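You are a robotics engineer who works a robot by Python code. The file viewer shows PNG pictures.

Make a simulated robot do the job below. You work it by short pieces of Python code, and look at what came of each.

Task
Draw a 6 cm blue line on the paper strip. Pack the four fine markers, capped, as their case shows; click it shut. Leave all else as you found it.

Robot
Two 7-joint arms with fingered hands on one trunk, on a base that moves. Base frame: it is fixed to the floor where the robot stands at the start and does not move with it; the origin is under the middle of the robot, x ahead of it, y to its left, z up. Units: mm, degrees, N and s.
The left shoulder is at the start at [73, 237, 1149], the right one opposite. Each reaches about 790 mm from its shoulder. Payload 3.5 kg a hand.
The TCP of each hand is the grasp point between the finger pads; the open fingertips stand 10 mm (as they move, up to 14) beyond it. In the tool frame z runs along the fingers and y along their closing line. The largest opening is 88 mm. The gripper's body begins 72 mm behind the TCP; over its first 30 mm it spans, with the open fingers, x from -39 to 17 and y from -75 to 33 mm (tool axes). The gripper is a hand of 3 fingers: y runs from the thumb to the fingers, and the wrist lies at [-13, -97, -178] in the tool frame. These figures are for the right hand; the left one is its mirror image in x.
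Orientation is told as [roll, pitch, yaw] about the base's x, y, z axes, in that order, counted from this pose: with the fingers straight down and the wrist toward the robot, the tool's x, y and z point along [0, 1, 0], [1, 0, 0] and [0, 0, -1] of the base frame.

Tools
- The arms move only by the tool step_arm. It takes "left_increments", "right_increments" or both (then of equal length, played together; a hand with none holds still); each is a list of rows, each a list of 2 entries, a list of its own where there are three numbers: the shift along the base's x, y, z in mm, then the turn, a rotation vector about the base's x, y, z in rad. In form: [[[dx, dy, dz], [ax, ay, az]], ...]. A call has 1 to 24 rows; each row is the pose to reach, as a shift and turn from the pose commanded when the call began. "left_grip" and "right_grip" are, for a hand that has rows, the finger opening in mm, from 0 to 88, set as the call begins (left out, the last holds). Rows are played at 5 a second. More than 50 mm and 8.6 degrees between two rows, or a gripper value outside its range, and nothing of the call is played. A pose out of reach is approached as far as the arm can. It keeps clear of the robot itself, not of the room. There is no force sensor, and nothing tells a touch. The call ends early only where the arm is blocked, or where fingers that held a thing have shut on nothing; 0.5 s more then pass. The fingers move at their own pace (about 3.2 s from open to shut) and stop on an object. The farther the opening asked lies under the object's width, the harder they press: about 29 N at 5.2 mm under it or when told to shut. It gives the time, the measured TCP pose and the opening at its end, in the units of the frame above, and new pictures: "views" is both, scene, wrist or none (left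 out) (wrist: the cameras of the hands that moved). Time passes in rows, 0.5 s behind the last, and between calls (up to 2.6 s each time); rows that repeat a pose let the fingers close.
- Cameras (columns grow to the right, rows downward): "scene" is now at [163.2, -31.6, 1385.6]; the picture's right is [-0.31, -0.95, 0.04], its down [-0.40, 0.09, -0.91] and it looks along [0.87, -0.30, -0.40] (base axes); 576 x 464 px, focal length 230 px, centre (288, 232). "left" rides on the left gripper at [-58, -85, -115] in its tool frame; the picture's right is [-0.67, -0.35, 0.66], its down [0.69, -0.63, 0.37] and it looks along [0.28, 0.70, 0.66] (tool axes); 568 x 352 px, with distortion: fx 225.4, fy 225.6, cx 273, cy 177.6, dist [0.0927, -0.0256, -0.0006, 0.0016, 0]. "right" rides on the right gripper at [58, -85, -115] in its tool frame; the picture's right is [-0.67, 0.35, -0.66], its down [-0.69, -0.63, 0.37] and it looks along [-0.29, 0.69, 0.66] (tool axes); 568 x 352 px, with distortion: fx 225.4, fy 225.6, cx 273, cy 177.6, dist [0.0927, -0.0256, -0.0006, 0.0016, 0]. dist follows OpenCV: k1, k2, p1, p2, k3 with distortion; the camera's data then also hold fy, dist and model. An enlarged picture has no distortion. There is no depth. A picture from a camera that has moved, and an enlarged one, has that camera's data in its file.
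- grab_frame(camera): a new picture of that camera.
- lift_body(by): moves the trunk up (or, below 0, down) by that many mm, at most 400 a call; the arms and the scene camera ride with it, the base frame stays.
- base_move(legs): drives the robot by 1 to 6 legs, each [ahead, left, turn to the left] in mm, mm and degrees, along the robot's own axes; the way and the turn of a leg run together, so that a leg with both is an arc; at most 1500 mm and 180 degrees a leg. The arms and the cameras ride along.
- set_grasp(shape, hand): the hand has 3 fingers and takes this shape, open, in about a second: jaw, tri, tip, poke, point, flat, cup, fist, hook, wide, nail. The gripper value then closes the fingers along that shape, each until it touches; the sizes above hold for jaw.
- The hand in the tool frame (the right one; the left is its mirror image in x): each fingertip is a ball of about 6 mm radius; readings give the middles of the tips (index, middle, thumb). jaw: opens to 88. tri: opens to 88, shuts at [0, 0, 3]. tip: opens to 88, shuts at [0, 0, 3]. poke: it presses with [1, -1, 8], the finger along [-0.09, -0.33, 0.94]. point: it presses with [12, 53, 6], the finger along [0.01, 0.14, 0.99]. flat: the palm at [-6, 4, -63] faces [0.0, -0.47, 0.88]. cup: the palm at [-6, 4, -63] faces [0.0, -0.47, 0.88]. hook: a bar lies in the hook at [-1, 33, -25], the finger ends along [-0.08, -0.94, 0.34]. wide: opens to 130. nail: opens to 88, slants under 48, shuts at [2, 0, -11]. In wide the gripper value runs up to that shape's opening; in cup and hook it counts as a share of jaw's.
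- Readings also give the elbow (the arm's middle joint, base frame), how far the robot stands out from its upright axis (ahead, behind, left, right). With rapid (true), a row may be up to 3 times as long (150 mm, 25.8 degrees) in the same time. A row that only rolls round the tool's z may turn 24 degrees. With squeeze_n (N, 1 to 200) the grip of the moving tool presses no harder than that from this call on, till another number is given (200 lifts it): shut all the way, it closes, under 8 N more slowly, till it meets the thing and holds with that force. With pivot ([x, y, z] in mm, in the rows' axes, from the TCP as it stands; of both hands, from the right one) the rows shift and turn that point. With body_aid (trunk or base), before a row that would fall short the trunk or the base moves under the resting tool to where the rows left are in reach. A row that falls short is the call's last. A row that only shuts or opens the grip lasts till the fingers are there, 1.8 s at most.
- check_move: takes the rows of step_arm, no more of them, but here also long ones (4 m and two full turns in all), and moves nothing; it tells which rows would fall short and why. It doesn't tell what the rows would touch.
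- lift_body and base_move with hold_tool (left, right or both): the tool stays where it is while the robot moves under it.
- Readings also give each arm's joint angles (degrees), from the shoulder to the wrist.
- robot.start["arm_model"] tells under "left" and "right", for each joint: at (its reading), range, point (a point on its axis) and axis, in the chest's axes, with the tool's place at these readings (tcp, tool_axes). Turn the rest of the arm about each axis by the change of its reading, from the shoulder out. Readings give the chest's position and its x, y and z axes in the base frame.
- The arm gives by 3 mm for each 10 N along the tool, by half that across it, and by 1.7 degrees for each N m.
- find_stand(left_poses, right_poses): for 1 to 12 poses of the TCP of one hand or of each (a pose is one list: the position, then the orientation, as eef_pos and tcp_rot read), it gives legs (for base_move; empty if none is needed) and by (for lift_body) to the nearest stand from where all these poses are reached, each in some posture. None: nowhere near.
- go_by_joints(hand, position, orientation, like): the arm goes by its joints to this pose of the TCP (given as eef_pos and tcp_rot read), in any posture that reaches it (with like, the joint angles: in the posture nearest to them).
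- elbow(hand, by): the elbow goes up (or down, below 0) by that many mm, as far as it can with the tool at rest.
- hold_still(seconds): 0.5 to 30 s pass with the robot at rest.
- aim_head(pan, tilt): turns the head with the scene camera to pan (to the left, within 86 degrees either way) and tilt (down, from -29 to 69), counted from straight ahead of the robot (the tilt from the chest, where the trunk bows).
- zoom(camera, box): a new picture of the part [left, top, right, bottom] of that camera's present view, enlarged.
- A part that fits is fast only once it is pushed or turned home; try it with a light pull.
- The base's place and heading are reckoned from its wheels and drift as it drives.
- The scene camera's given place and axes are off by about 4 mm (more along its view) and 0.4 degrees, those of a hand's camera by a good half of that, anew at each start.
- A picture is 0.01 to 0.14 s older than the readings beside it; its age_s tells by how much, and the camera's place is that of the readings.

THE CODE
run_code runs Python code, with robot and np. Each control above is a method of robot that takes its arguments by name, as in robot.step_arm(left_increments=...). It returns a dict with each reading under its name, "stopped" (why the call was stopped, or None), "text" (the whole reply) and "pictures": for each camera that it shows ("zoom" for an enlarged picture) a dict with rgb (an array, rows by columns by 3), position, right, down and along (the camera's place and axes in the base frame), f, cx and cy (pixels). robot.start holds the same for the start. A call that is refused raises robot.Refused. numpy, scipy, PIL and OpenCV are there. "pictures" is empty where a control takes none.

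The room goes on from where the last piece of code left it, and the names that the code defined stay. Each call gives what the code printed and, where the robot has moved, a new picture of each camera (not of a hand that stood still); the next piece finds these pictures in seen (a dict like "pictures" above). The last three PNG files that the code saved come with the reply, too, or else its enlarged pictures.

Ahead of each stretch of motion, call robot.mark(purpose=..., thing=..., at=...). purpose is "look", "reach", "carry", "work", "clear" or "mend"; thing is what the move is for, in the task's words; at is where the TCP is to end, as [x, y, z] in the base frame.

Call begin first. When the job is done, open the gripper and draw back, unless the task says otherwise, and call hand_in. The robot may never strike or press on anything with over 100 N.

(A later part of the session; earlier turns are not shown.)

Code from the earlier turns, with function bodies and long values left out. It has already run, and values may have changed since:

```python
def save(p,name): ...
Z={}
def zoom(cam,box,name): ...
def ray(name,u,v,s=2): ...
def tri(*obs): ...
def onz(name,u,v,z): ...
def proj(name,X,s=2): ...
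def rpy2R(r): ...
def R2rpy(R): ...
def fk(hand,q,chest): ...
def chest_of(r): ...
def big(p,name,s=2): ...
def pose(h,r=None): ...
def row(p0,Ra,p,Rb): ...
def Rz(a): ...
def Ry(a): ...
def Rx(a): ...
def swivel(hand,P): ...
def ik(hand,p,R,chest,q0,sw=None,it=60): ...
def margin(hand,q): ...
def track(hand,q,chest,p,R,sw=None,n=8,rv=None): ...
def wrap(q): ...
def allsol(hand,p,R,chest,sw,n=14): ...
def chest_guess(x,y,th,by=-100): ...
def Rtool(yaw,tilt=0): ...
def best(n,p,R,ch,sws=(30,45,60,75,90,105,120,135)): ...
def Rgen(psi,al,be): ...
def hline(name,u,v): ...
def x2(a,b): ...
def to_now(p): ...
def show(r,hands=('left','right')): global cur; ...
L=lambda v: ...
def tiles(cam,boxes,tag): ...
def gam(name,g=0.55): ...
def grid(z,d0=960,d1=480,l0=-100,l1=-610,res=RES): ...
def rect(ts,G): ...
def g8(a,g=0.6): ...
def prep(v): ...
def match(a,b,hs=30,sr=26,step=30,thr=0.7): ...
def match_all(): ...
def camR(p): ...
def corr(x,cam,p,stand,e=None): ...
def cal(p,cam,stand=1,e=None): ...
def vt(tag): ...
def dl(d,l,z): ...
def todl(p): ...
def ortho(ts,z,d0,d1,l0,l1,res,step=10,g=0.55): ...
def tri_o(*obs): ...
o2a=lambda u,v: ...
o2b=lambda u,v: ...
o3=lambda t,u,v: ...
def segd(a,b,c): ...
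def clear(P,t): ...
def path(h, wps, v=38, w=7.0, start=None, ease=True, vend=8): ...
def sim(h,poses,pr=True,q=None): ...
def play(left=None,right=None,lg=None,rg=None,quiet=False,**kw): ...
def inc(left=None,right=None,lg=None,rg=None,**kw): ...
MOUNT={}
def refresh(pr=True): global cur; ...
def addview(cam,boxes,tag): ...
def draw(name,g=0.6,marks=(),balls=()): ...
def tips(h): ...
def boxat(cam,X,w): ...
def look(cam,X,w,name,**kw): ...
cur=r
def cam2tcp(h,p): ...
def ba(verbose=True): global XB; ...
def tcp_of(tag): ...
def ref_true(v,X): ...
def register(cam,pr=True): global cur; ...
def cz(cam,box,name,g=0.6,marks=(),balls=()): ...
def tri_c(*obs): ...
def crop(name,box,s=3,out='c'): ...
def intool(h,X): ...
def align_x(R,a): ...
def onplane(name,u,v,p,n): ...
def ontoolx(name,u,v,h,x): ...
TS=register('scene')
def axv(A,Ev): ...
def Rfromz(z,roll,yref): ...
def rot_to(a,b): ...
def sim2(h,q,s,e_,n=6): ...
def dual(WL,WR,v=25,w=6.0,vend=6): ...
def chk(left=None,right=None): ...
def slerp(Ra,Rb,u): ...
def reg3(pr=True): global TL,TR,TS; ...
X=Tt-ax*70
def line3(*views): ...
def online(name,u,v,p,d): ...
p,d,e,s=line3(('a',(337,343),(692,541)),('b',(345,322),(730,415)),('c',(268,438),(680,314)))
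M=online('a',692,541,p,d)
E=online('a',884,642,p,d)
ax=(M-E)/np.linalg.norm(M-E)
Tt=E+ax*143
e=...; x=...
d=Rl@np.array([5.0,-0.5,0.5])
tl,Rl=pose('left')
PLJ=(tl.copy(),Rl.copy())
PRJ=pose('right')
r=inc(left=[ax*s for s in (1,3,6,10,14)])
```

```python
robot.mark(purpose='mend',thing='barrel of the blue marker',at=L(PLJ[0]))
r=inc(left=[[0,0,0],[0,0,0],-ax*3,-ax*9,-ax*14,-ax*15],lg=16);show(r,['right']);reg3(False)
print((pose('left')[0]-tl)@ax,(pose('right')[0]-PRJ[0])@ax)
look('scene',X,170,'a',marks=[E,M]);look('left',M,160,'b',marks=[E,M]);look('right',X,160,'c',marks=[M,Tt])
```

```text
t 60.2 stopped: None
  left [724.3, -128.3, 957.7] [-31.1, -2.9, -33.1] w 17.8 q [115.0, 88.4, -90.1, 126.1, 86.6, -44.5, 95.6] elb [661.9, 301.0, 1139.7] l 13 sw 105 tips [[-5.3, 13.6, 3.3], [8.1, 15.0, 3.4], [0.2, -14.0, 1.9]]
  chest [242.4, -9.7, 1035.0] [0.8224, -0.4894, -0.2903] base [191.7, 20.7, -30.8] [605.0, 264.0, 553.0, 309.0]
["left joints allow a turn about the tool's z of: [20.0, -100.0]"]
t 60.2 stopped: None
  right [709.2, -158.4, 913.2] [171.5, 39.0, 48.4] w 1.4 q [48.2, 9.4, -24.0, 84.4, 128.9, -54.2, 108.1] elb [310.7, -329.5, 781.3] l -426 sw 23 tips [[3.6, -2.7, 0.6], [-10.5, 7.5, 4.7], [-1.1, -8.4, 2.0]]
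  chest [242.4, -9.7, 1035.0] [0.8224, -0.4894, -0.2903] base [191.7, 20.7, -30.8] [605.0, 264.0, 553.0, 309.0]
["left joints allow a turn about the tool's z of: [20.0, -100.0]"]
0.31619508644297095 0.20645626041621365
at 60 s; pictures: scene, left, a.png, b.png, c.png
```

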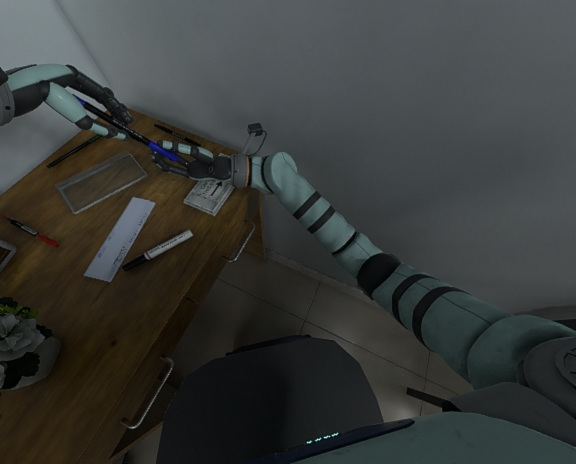

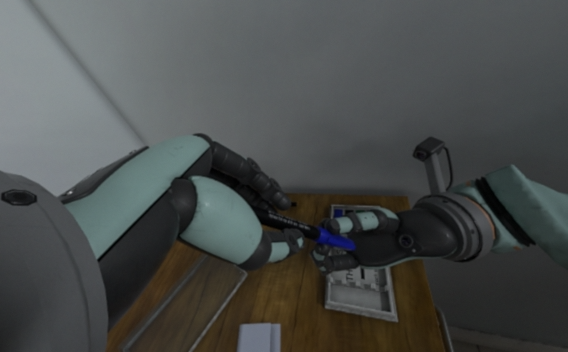

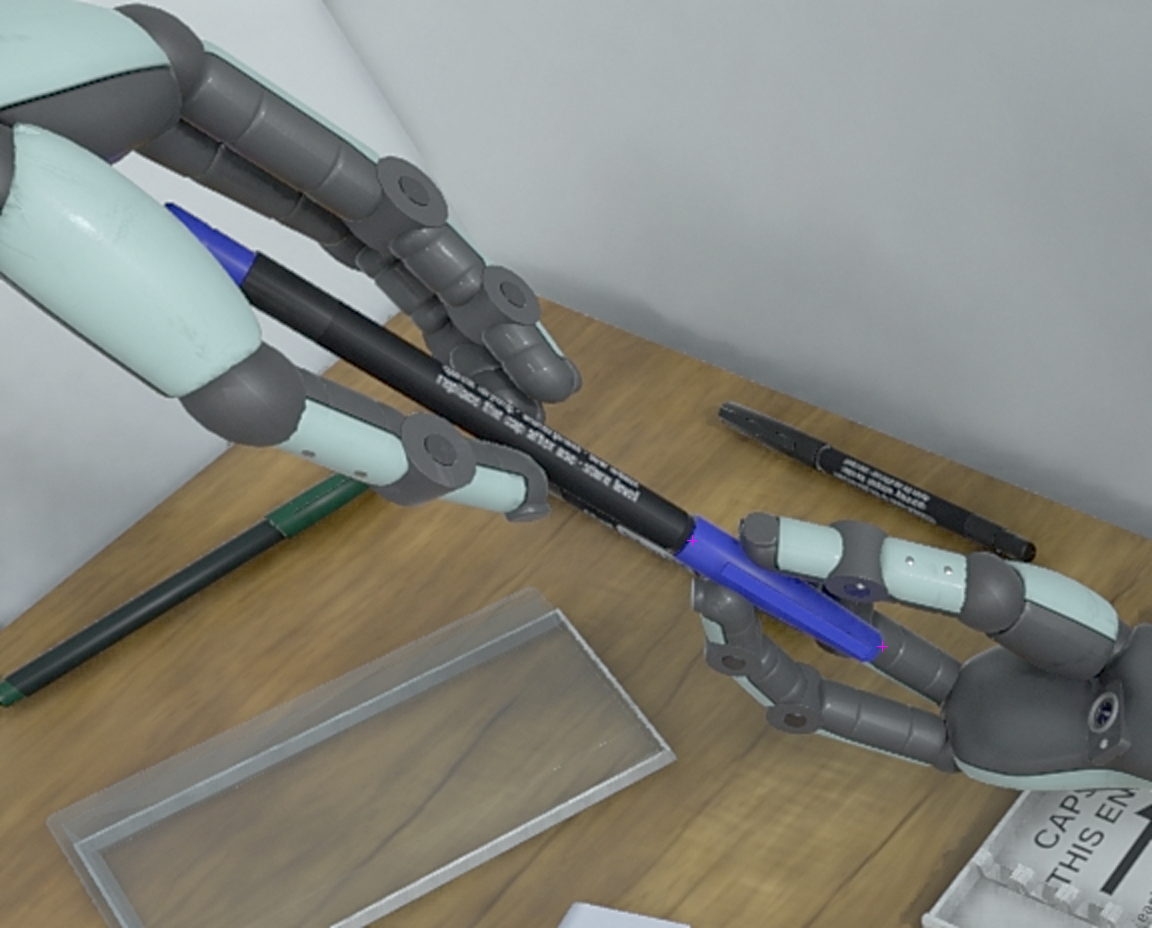

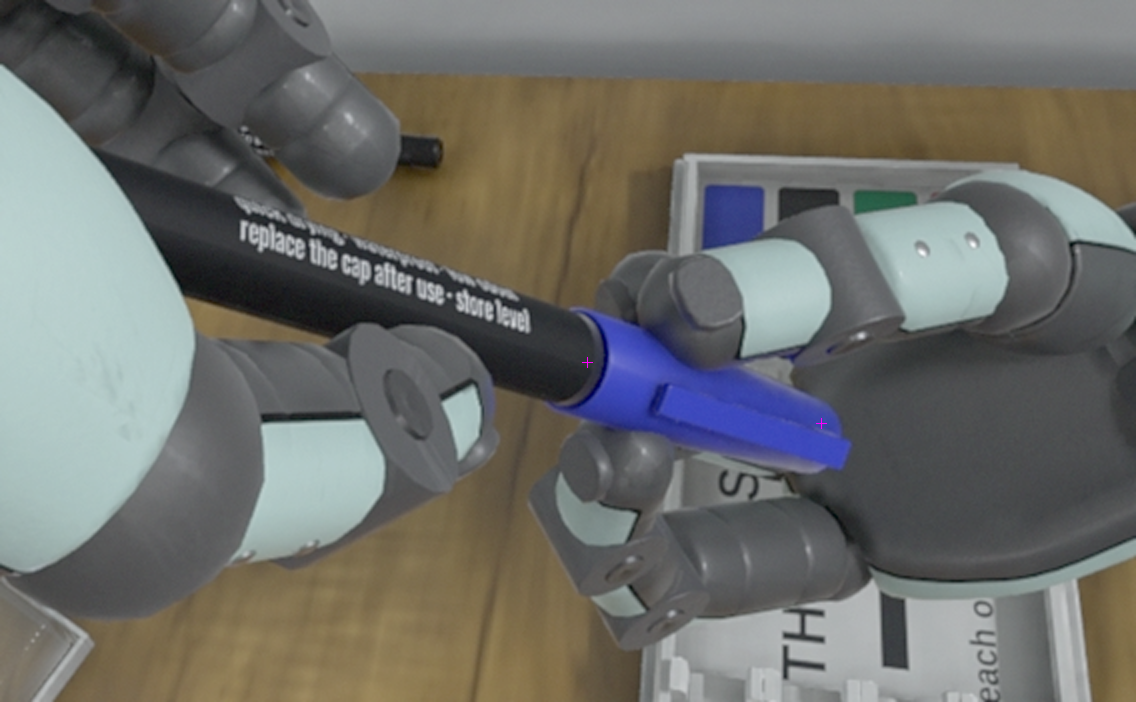

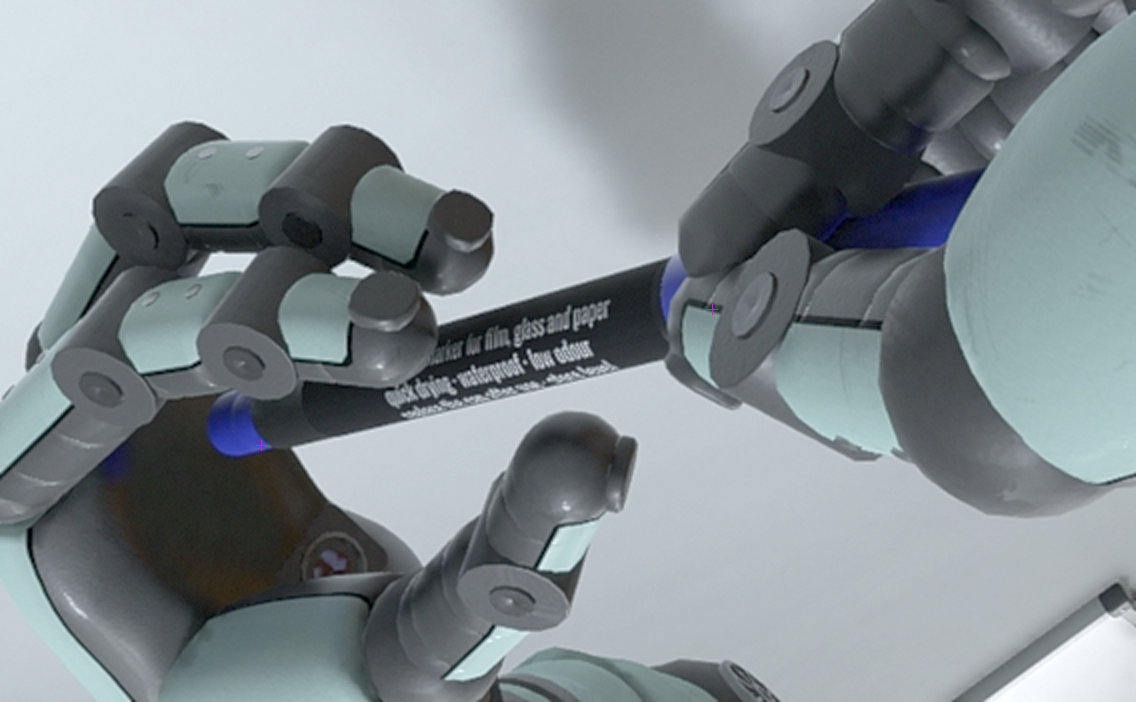

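```python
p,d,e,s=line3(('a',(250,272),(686,536)),('b',(180,240),(585,358)),('c',(235,426),(670,308)));print(e,s)
M=online('a',686,536,p,d);E=online('a',875,648,p,d);ax=(M-E)/np.linalg.norm(M-E);Tt=E+ax*143
for s_ in (0,31,48,86,143):print(s_,intool('left',E+ax*s_),intool('right',E+ax*s_))
b=intool('left',E+ax*85);d=pose('left')[1]@np.array([b[0]-2,b[1]+0.5,0]);print(d)
r=inc(left=[d]*8,lg=1,squeeze_n=200);show(r,['right']);reg3(False)
look('scene',X,170,'a',marks=[E,M]);look('left',M,160,'b',marks=[E,M]);look('right',X,160,'c',marks=[M,Tt])
```

```text
[ 0.3 -0.3 -0. ] [1.4 1.  0. ]
0 [-6.2 -4.7 84.6] [ -7.9   2.4 -28.6]
31 [-2.7 -2.2 53.9] [-4.8  1.5  2.2]
48 [-0.7 -0.9 37.1] [-3.   1.  19.1]
86 [ 3.6  2.2 -0.5] [ 0.8 -0.1 56.9]
143 [ 10.1   6.7 -57. ] [  6.5  -1.8 113.6]
[ 2.9 -0.4 -0.6]
t 62.3 stopped: None
  left [726.0, -128.5, 956.6] [-31.2, -2.8, -33.2] w 2.5 q [114.8, 88.4, -90.1, 125.5, 87.0, -44.1, 94.6] elb [661.1, 299.5, 1139.8] l 12 sw 105 tips [[-7.4, 2.4, 2.2], [9.4, 7.3, 4.7], [-2.4, -3.2, 0.4]]
  chest [242.4, -9.7, 1035.0] [0.8223, -0.4894, -0.2903] base [191.7, 20.7, -30.8] [605.0, 264.0, 553.0, 309.0]
["left joints allow a turn about the tool's z of: [20.0, -100.0]"]
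t 62.3 stopped: None
  right [709.3, -158.5, 913.0] [171.5, 39.0, 48.4] w 3.2 q [48.2, 9.4, -24.0, 84.4, 128.9, -54.2, 108.1] elb [310.7, -329.5, 781.3] l -426 sw 23 tips [[5.2, -2.2, -0.1], [-9.1, 9.5, 3.3], [0.6, -8.1, 1.8]]
  chest [242.4, -9.7, 1035.0] [0.8223, -0.4894, -0.2903] base [191.7, 20.7, -30.8] [605.0, 264.0, 553.0, 309.0]
["left joints allow a turn about the tool's z of: [20.0, -100.0]"]
at 62 s; pictures: scene, left, a.png, b.png, c.png
```

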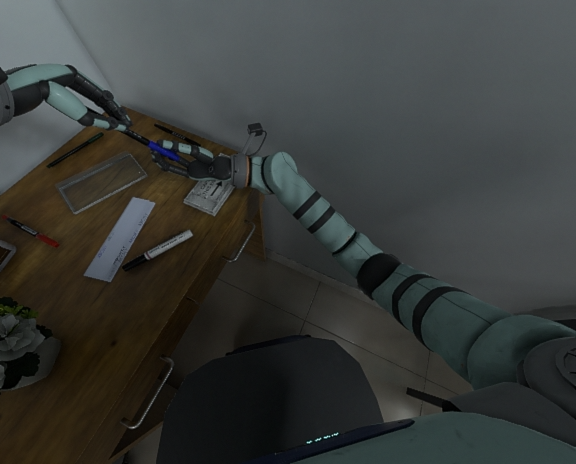

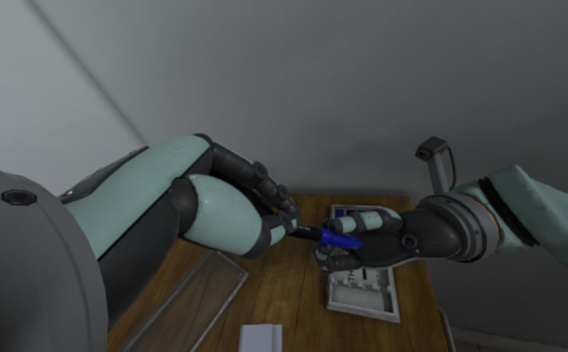

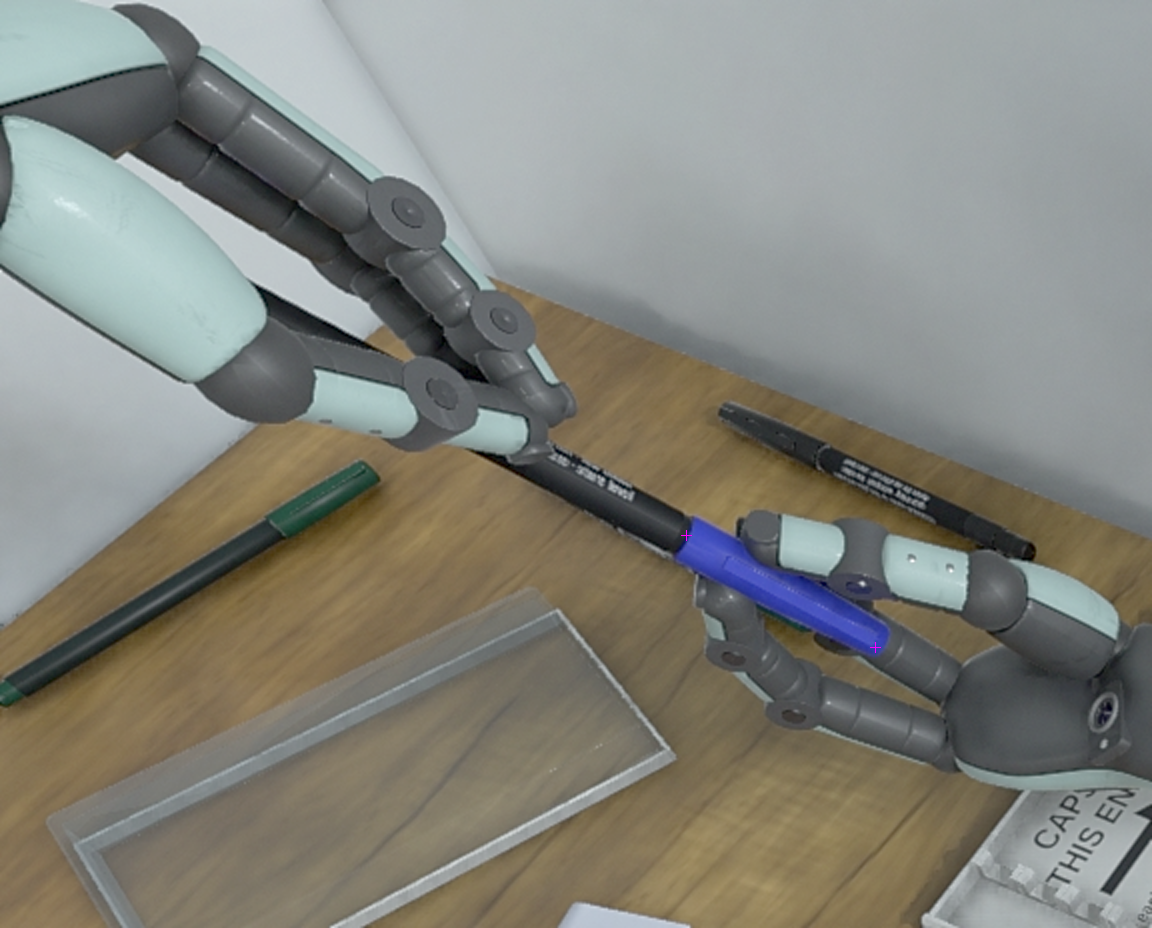

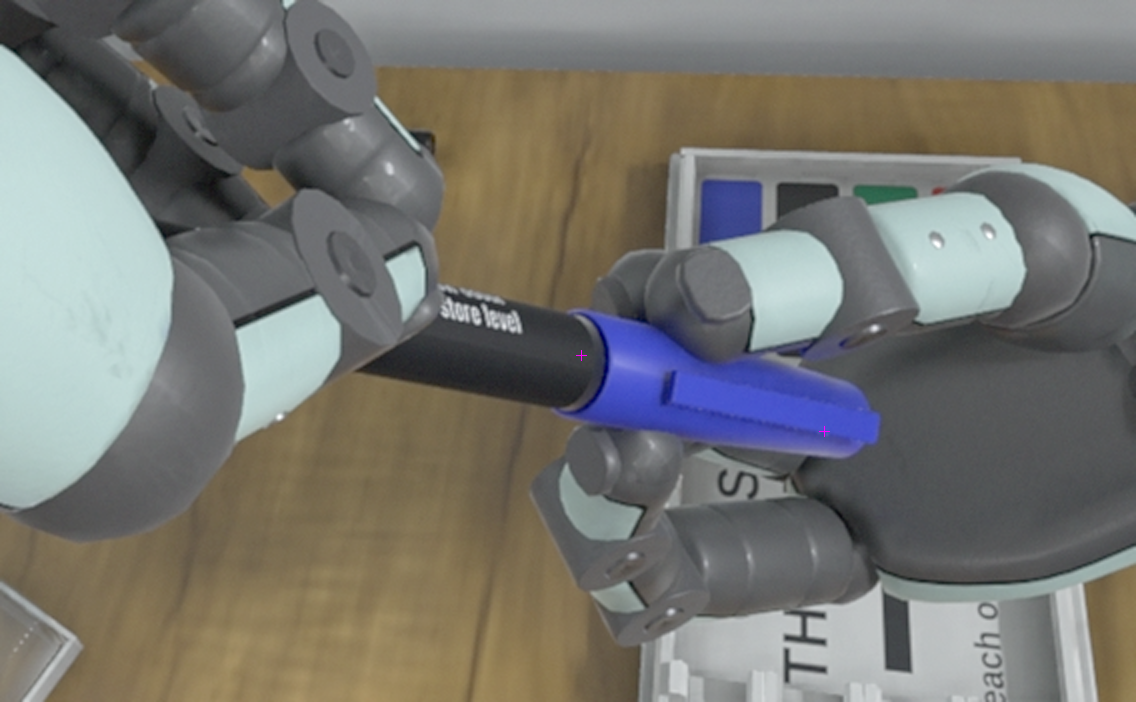

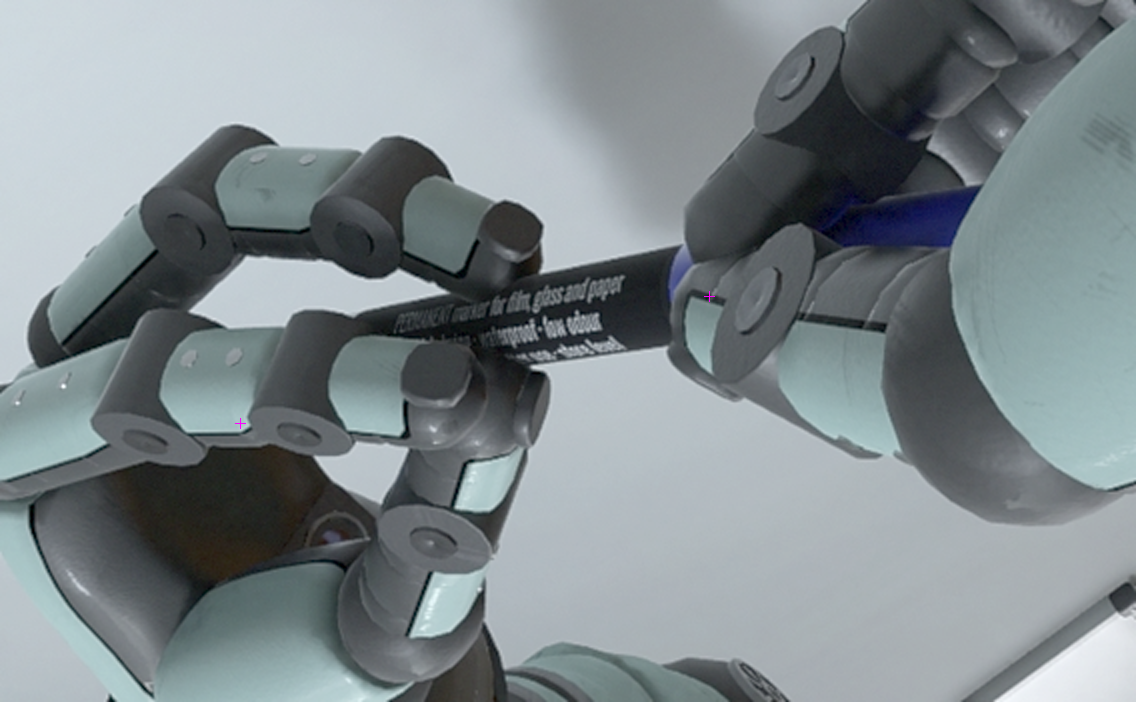

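```python
p,d,e,s=line3(('a',(560,472),(685,536)),('b',(440,333),(585,360)),('c',(545,318),(678,295)));print(e,s)
M=online('a',685,536,p,d);E=online('a',882,640,p,d);ax=(M-E)/np.linalg.norm(M-E);Tt=E+ax*143
for s_ in (0,31,48,86,143):print(s_,intool('left',E+ax*s_),intool('right',E+ax*s_))
A=np.degrees(np.arctan2(ax[1],ax[0]));Ev=np.degrees(np.arcsin(ax[2]));print(A,Ev)
tl,Rl=pose('left');cs=TS[0]['position']
for be in [-60,-30,0,30,60]:
    R=Rgen(A-90,Ev,be);pp=E+ax*185-R@np.array([0,10,-42])
    ps=path('left',[(tl+ax*75,Rl),(pp,R)],v=30);q=sim('left',ps);P=fk('left',q,chest_of(cur))[2]
    print(be,'wrist',P[5],'occl',[round(segd(cs,M,x)) for x in (P[5],P[6],(P[4]+P[5])/2,pp+R@MOUNT['left'][0])])
```

```text
[ 0. -0. -0.] [1.4 1.  0. ]
0 [-12.2  -6.4  83.7] [ -7.4  -1.6 -28.1]
31 [-5.5 -3.9 53.5] [-4.5  0.7  2.6]
48 [-1.9 -2.5 37. ] [-2.9  2.  19.5]
86 [ 6.3  0.5 -0. ] [ 0.6  4.8 57.3]
143 [ 18.7   5.  -55.5] [  5.8   9.  113.9]
53.03913213150538 46.547659139006434
sim 19 rows; end q [102.  93. -93. 139.   2. -71.  88.] sw 108.0 min margin/obst/sw/wall [  4.  72. 101. 198.]
-60 wrist [ 648.8   55.8 1017.3] occl [192, 167, 286, 132]
sim 17 rows; end q [ 122.   82.  -98.  138.   58. -100.   87.] sw 110.0 min margin/obst/sw/wall [  6. 110. 101. 199.]
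-30 wrist [ 618.5   -2.1 1078.4] occl [139, 138, 236, 97]
sim 16 rows; end q [ 137.   68. -106.  123.  103. -117.   96.] sw 119.0 min margin/obst/sw/wall [ 19. 110. 101. 199.]
0 wrist [ 630.   -75.9 1127.7] occl [117, 127, 200, 60]
sim 17 rows; end q [ 144.   54. -116.  100.  140. -129.   97.] sw 130.0 min margin/obst/sw/wall [ 19. 110. 101. 166.]
30 wrist [ 680.4 -145.8 1152. ] occl [157, 146, 194, 72]
sim 19 rows; end q [ 144.   38. -133.   74.  181. -148.  100.] sw 148.0 min margin/obst/sw/wall [-17. 110. 101.  93.]
60 wrist [ 756.  -193.1 1144.7] occl [207, 175, 204, 113]
at 62 s; pictures: none, as the robot has not moved
```

```python
RH=Rgen(A-90,Ev,0);pp=E+ax*200-RH@np.array([0,15,-38])
ps=[(tl,Rl)]*2+path('left',[(tl+ax*80,Rl),(pp,RH)],v=30)
for p,R in ps:print(R.T@(Tt-p),end=' ')
r=play(left=ps,lg=60)
r=robot.set_grasp(shape='hook',hand='left');show(r);reg3(False)
X=pose('left')[0]+pose('left')[1]@np.array([0,15,-38])
B=[(t,5.5) for t in tips('left')]
look('scene',X,240,'a',marks=[E,Tt],balls=B);look('left',X,400,'b',marks=[E,Tt],balls=B);look('right',X,130,'c',marks=[M,Tt],balls=B)
```

```text
[ 18.7   5.  -55.5] [ 18.7   5.  -55.5] [ 16.8   4.4 -47.3] [ 12.9   2.9 -29.5] [ 6.8  0.7 -2.1] [ 0.6 -1.2 22.6] [-6.5 -0.2 24.2] [-14.    1.   24.3] [-21.5   2.2  23.1] [-28.8   3.6  20.5] [-35.7   5.   16.5] [-42.    6.4  11.2] [-47.5   7.9   4.6] [-52.    9.4  -3. ] [-55.2  10.9 -11.6] [-57.2  12.4 -20.9] [-57.6  13.8 -29.5] [-57.3  14.6 -35.3] [-57.  15. -38.] t 68.0 stopped: None
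  left [782.0, -30.9, 1009.6] [46.4, -0.2, -37.1] w 57.7 q [138.9, 71.0, -105.0, 123.5, 104.8, -118.5, 93.7] elb [660.6, 213.1, 1210.0] l -67 sw 117 tips [[-4.9, 36.3, 3.4], [9.3, 36.2, 2.9], [0.2, -36.5, 2.3]]
  chest [242.9, -9.2, 1034.9] [0.8222, -0.4892, -0.2911] base [191.7, 20.7, -30.8] [605.0, 264.0, 477.0, 309.0]
["left joints allow a turn about the tool's z of: [100.0, -70.0]"]
t 69.6 stopped: None
  left [781.9, -30.9, 1009.6] [46.3, -0.2, -37.1] w 40.0 q [138.9, 71.0, -104.9, 123.5, 104.8, -118.4, 93.7] elb [660.6, 213.1, 1210.0] l -67 sw 117 tips [[-6.4, 28.1, -13.7], [9.3, 31.6, -8.1], [-41.1, 41.7, -34.3]]
  right [709.1, -158.8, 913.2] [171.5, 39.0, 48.4] w 2.9 q [48.2, 9.4, -24.1, 84.6, 128.8, -54.1, 108.2] elb [312.8, -334.4, 781.6] l -431 sw 23 tips [[5.2, -2.2, -0.1], [-8.2, 9.7, 4.0], [-0.2, -8.0, 1.5]]
  chest [242.9, -9.2, 1034.9] [0.8222, -0.4892, -0.291] base [191.7, 20.7, -30.8] [605.0, 264.0, 477.0, 309.0]
at 70 s; pictures: scene, left, a.png, b.png, c.png
```

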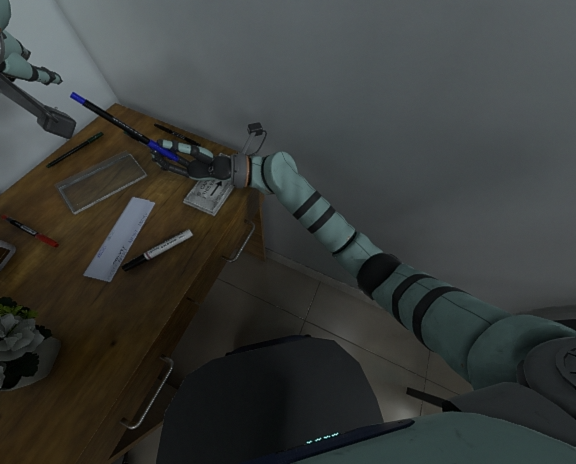

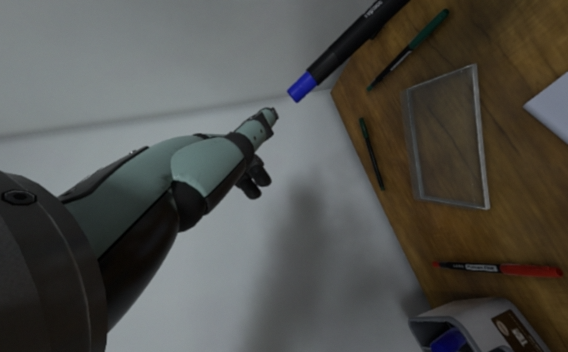

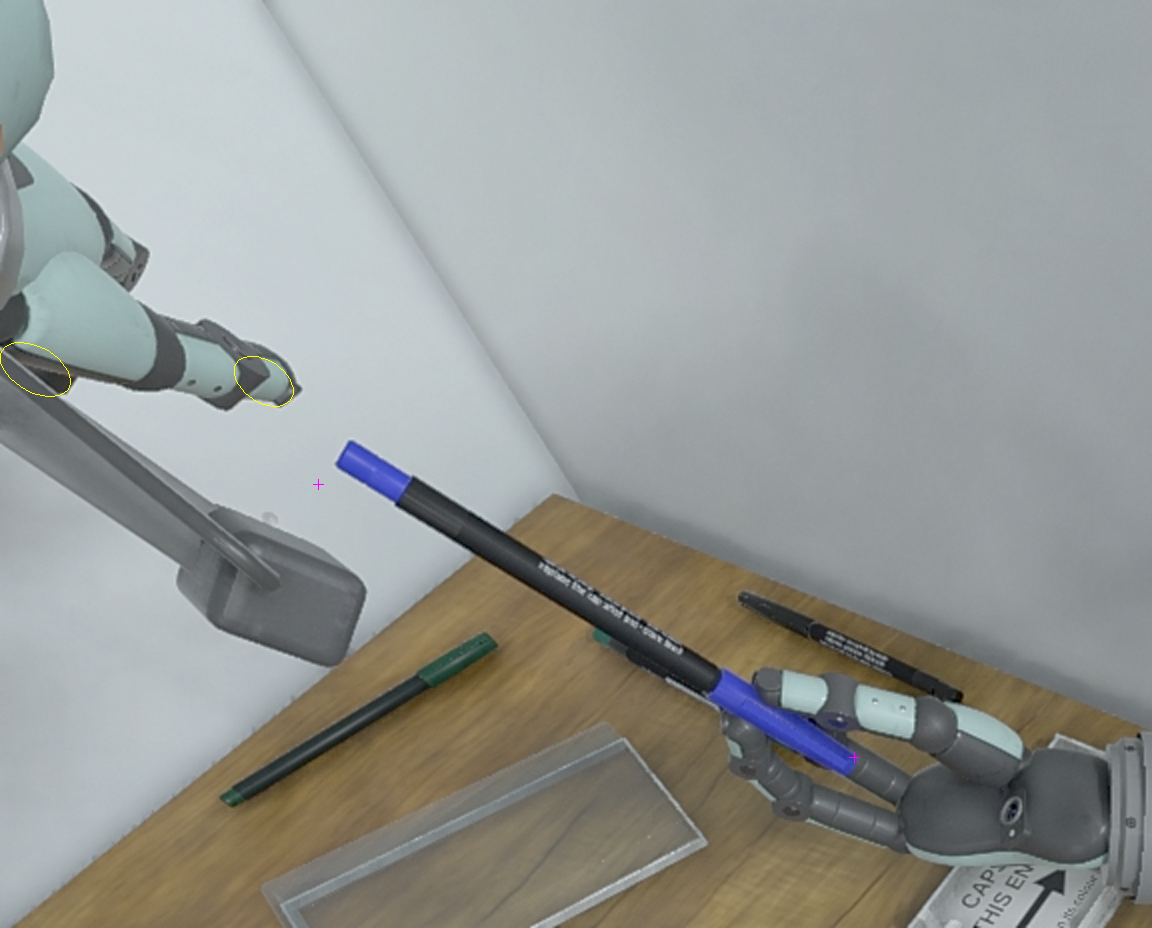

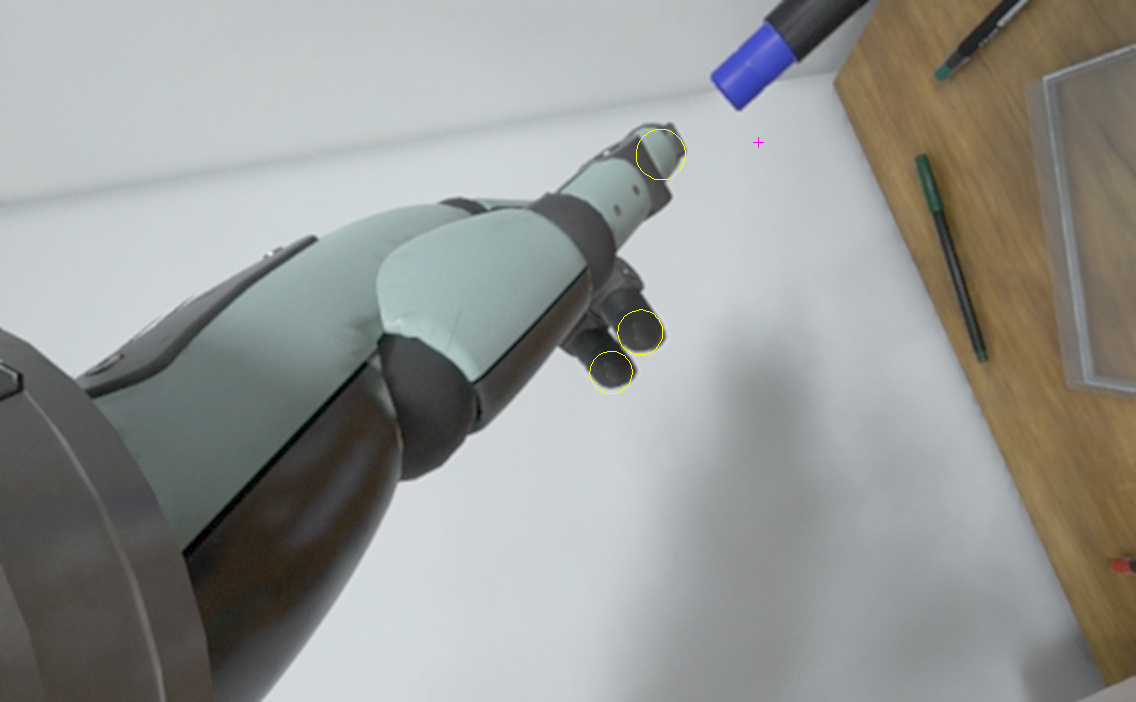

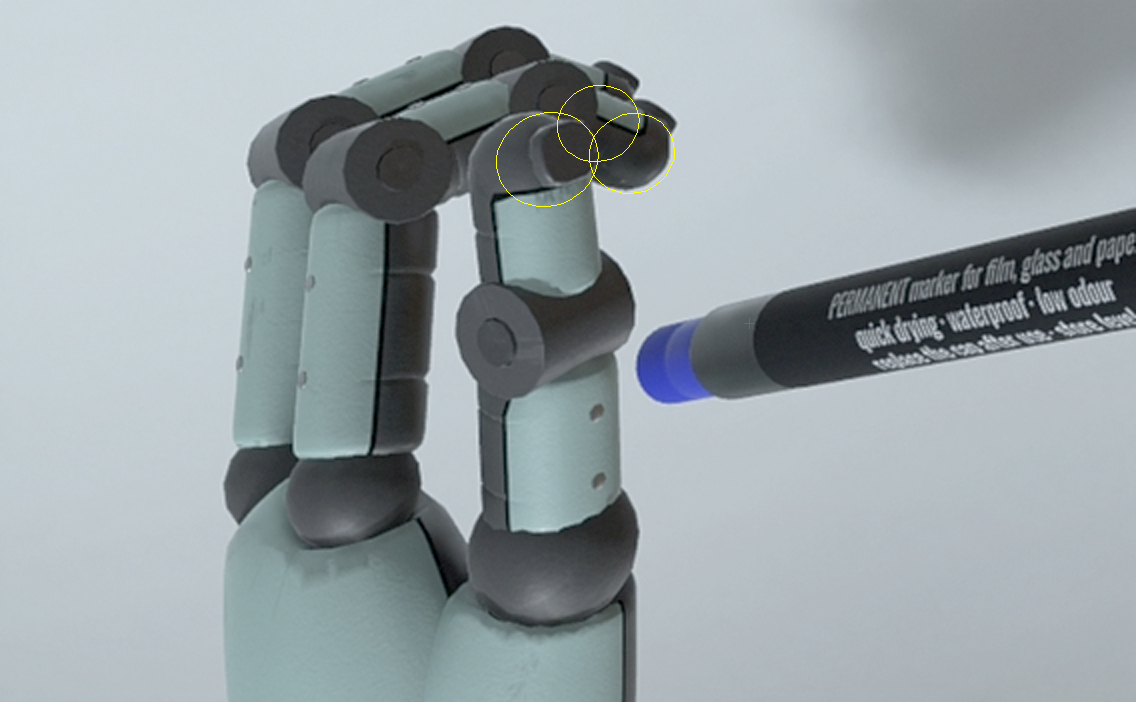

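```python
for n,u,v,x in [('iPIP',398,168,-14.5),('iDIP',556,100,-13.5),('iMCP',355,497,-13)]:print(n,ontoolx('c',u,v,'left',x))
robot.mark(purpose='look',thing='hook grip for the blue marker',at=L(pose('left')[0]))
r=inc(left=[[0,0,0]]*6,lg=0);show(r,['right']);reg3(False)
B=[(t,5.5) for t in tips('left')]
look('scene',X,130,'a',balls=B);look('left',X,200,'b',balls=B);look('right',X,130,'c',balls=B)
```

```text
iPIP [-14.5  49.5 -38.4]
iDIP [-13.5  41.8 -18.4]
iMCP [-13.   24.4 -68.2]
t 72.7 stopped: None
  left [781.9, -30.9, 1009.5] [46.3, -0.1, -37.1] w 0.0 q [138.9, 71.0, -104.9, 123.5, 104.8, -118.4, 93.7] elb [660.6, 213.1, 1210.0] l -67 sw 117 tips [[-5.1, 0.1, -55.1], [7.5, -0.8, -55.3], [-32.0, 44.6, -35.5]]
  chest [242.9, -9.2, 1034.9] [0.8222, -0.4892, -0.291] base [191.7, 20.7, -30.8] [605.0, 264.0, 477.0, 309.0]
["left joints allow a turn about the tool's z of: [100.0, -70.0]"]
t 72.7 stopped: None
  right [709.1, -158.8, 913.2] [171.5, 39.0, 48.4] w 3.3 q [48.2, 9.4, -24.1, 84.6, 128.8, -54.1, 108.2] elb [312.8, -334.4, 781.6] l -431 sw 23 tips [[3.7, -2.1, -0.4], [-8.4, 8.0, 3.9], [-1.1, -9.1, 1.9]]
  chest [242.9, -9.2, 1034.9] [0.8222, -0.4892, -0.291] base [191.7, 20.7, -30.8] [605.0, 264.0, 477.0, 309.0]
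["left joints allow a turn about the tool's z of: [100.0, -70.0]"]
at 73 s; pictures: scene, left, a.png, b.png, c.png
```

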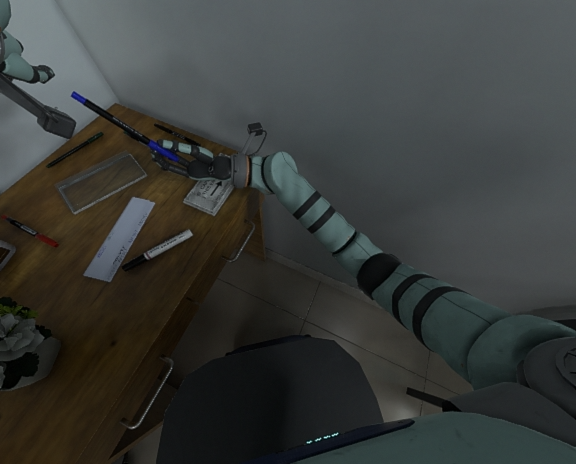

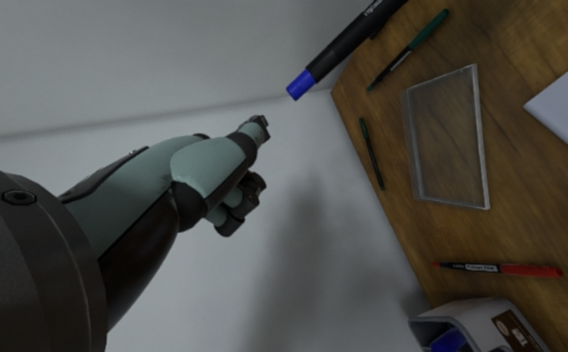

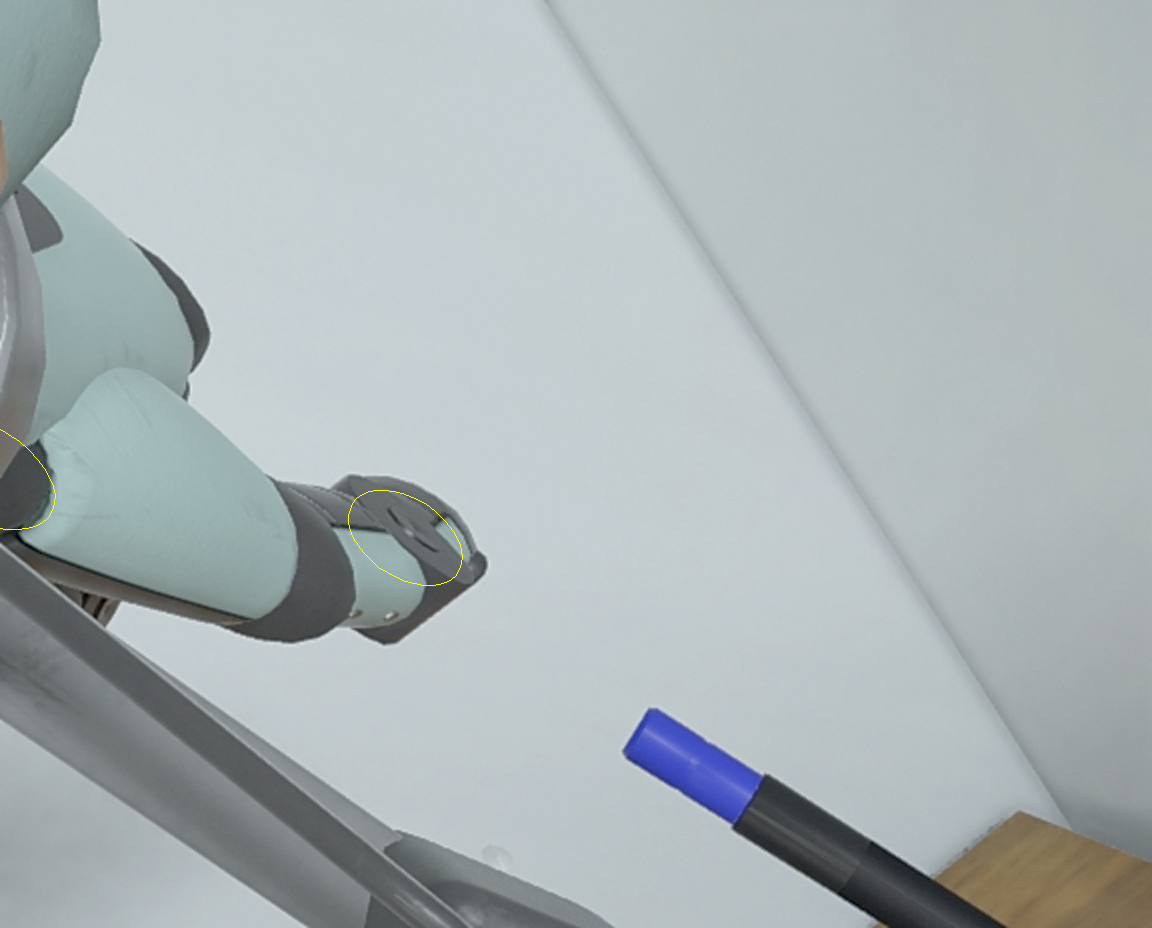

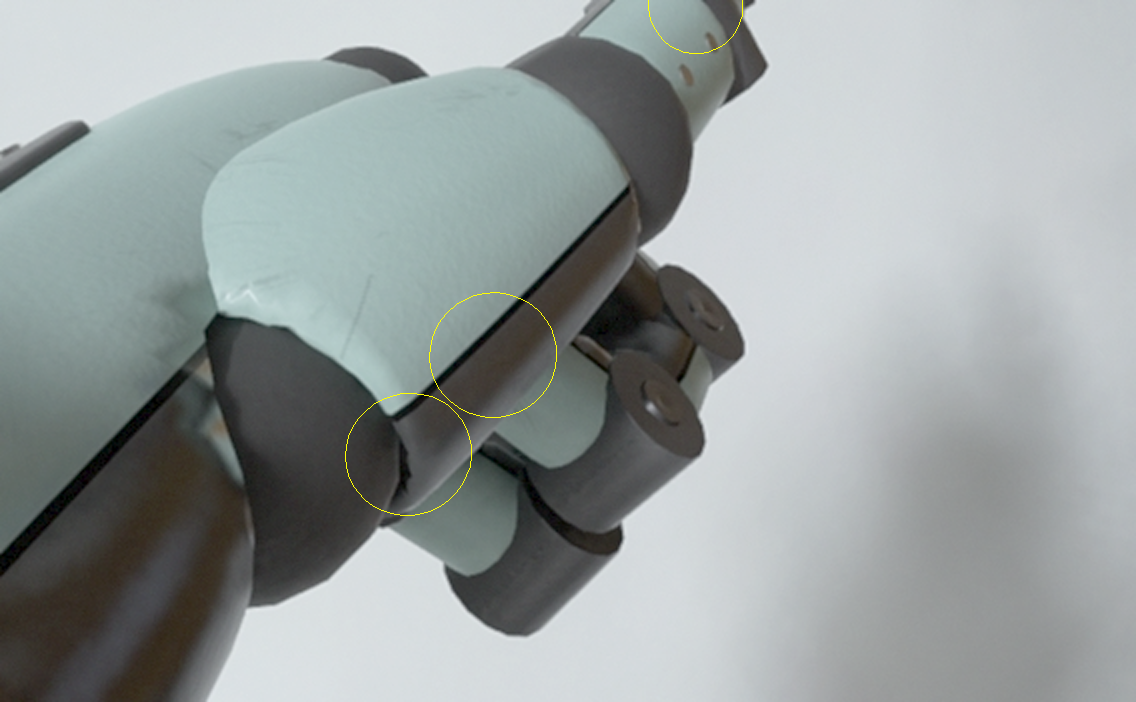

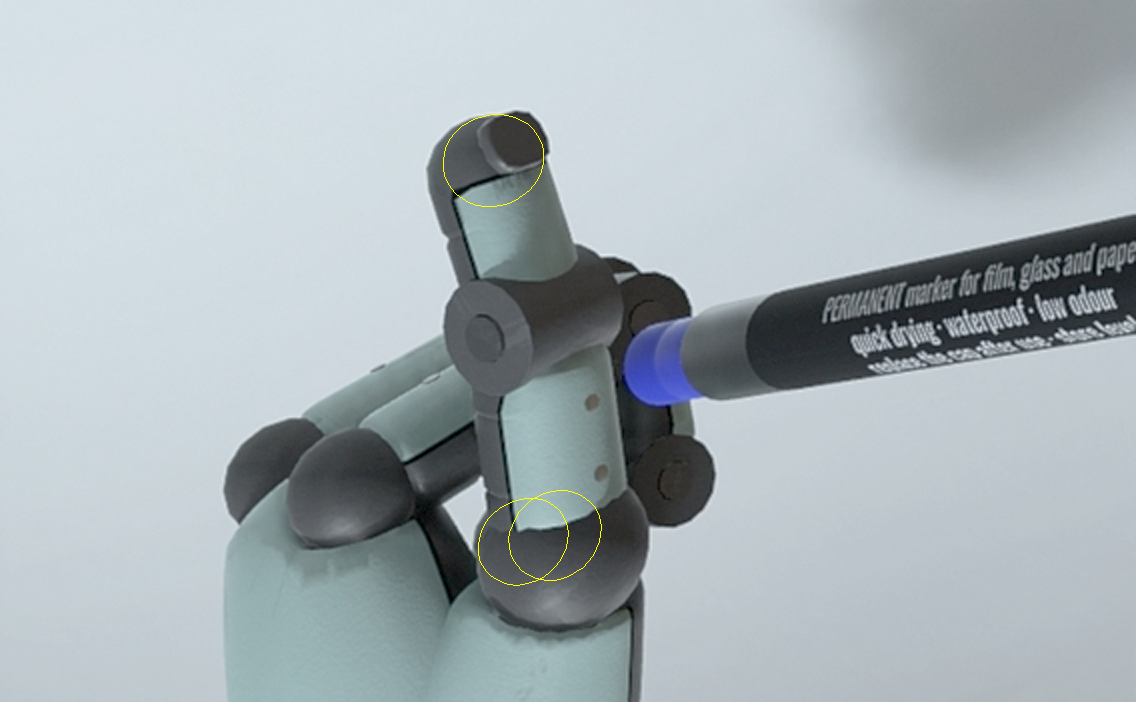

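```python
J={}
for n,b,c in [('PIP',(706,310),(650,317)),('DIP',(661,402),(672,481))]:
    x,e=tri(('b',*b),('c',*c));J[n]=intool('left',x);print(n,J[n],e)
for n,u,v,x in [('MCP',352,490,-11),('MCPm',280,472,14),('palm edge',470,560,10),('palm edge',437,503,10),('palm edge near',447,590,-12),('palm near',418,522,-12),('prox inner',478,480,-9),('thumb MCP',563,560,-42)]:print(n,ontoolx('c',u,v,'left',x))
x,e=tri(('b',625,130),('c',563,560),('a',295,562));print('tMCP',intool('left',x),e)
```

```text
PIP [-13.   12.3 -29.9] [0.1 0.1]
DIP [-11.   -5.6 -42.2] [0.2 0.2]
MCP [-11.   24.8 -67.4]
MCPm [ 14.   27.9 -66.4]
palm edge [ 10.    2.3 -60.6]
palm edge [ 10.   10.9 -58.1]
palm edge near [-12.   8. -69.]
palm near [-12.   16.4 -65.6]
prox inner [ -9.   13.7 -57.2]
thumb MCP [-42.    8.5 -64.9]
tMCP [-28.4   3.9 -60.7] [2.3 1.2 1.3]
at 73 s; pictures: none, as the robot has not moved
```

```python
t,R=pose('right');X=t+R@np.array([0,0,50])
look('scene',X,170,'a');look('left',t+R@np.array([0,0,80]),260,'b');look('right',X,120,'c')
```

```text
at 73 s; pictures: a.png, b.png, c.png
```

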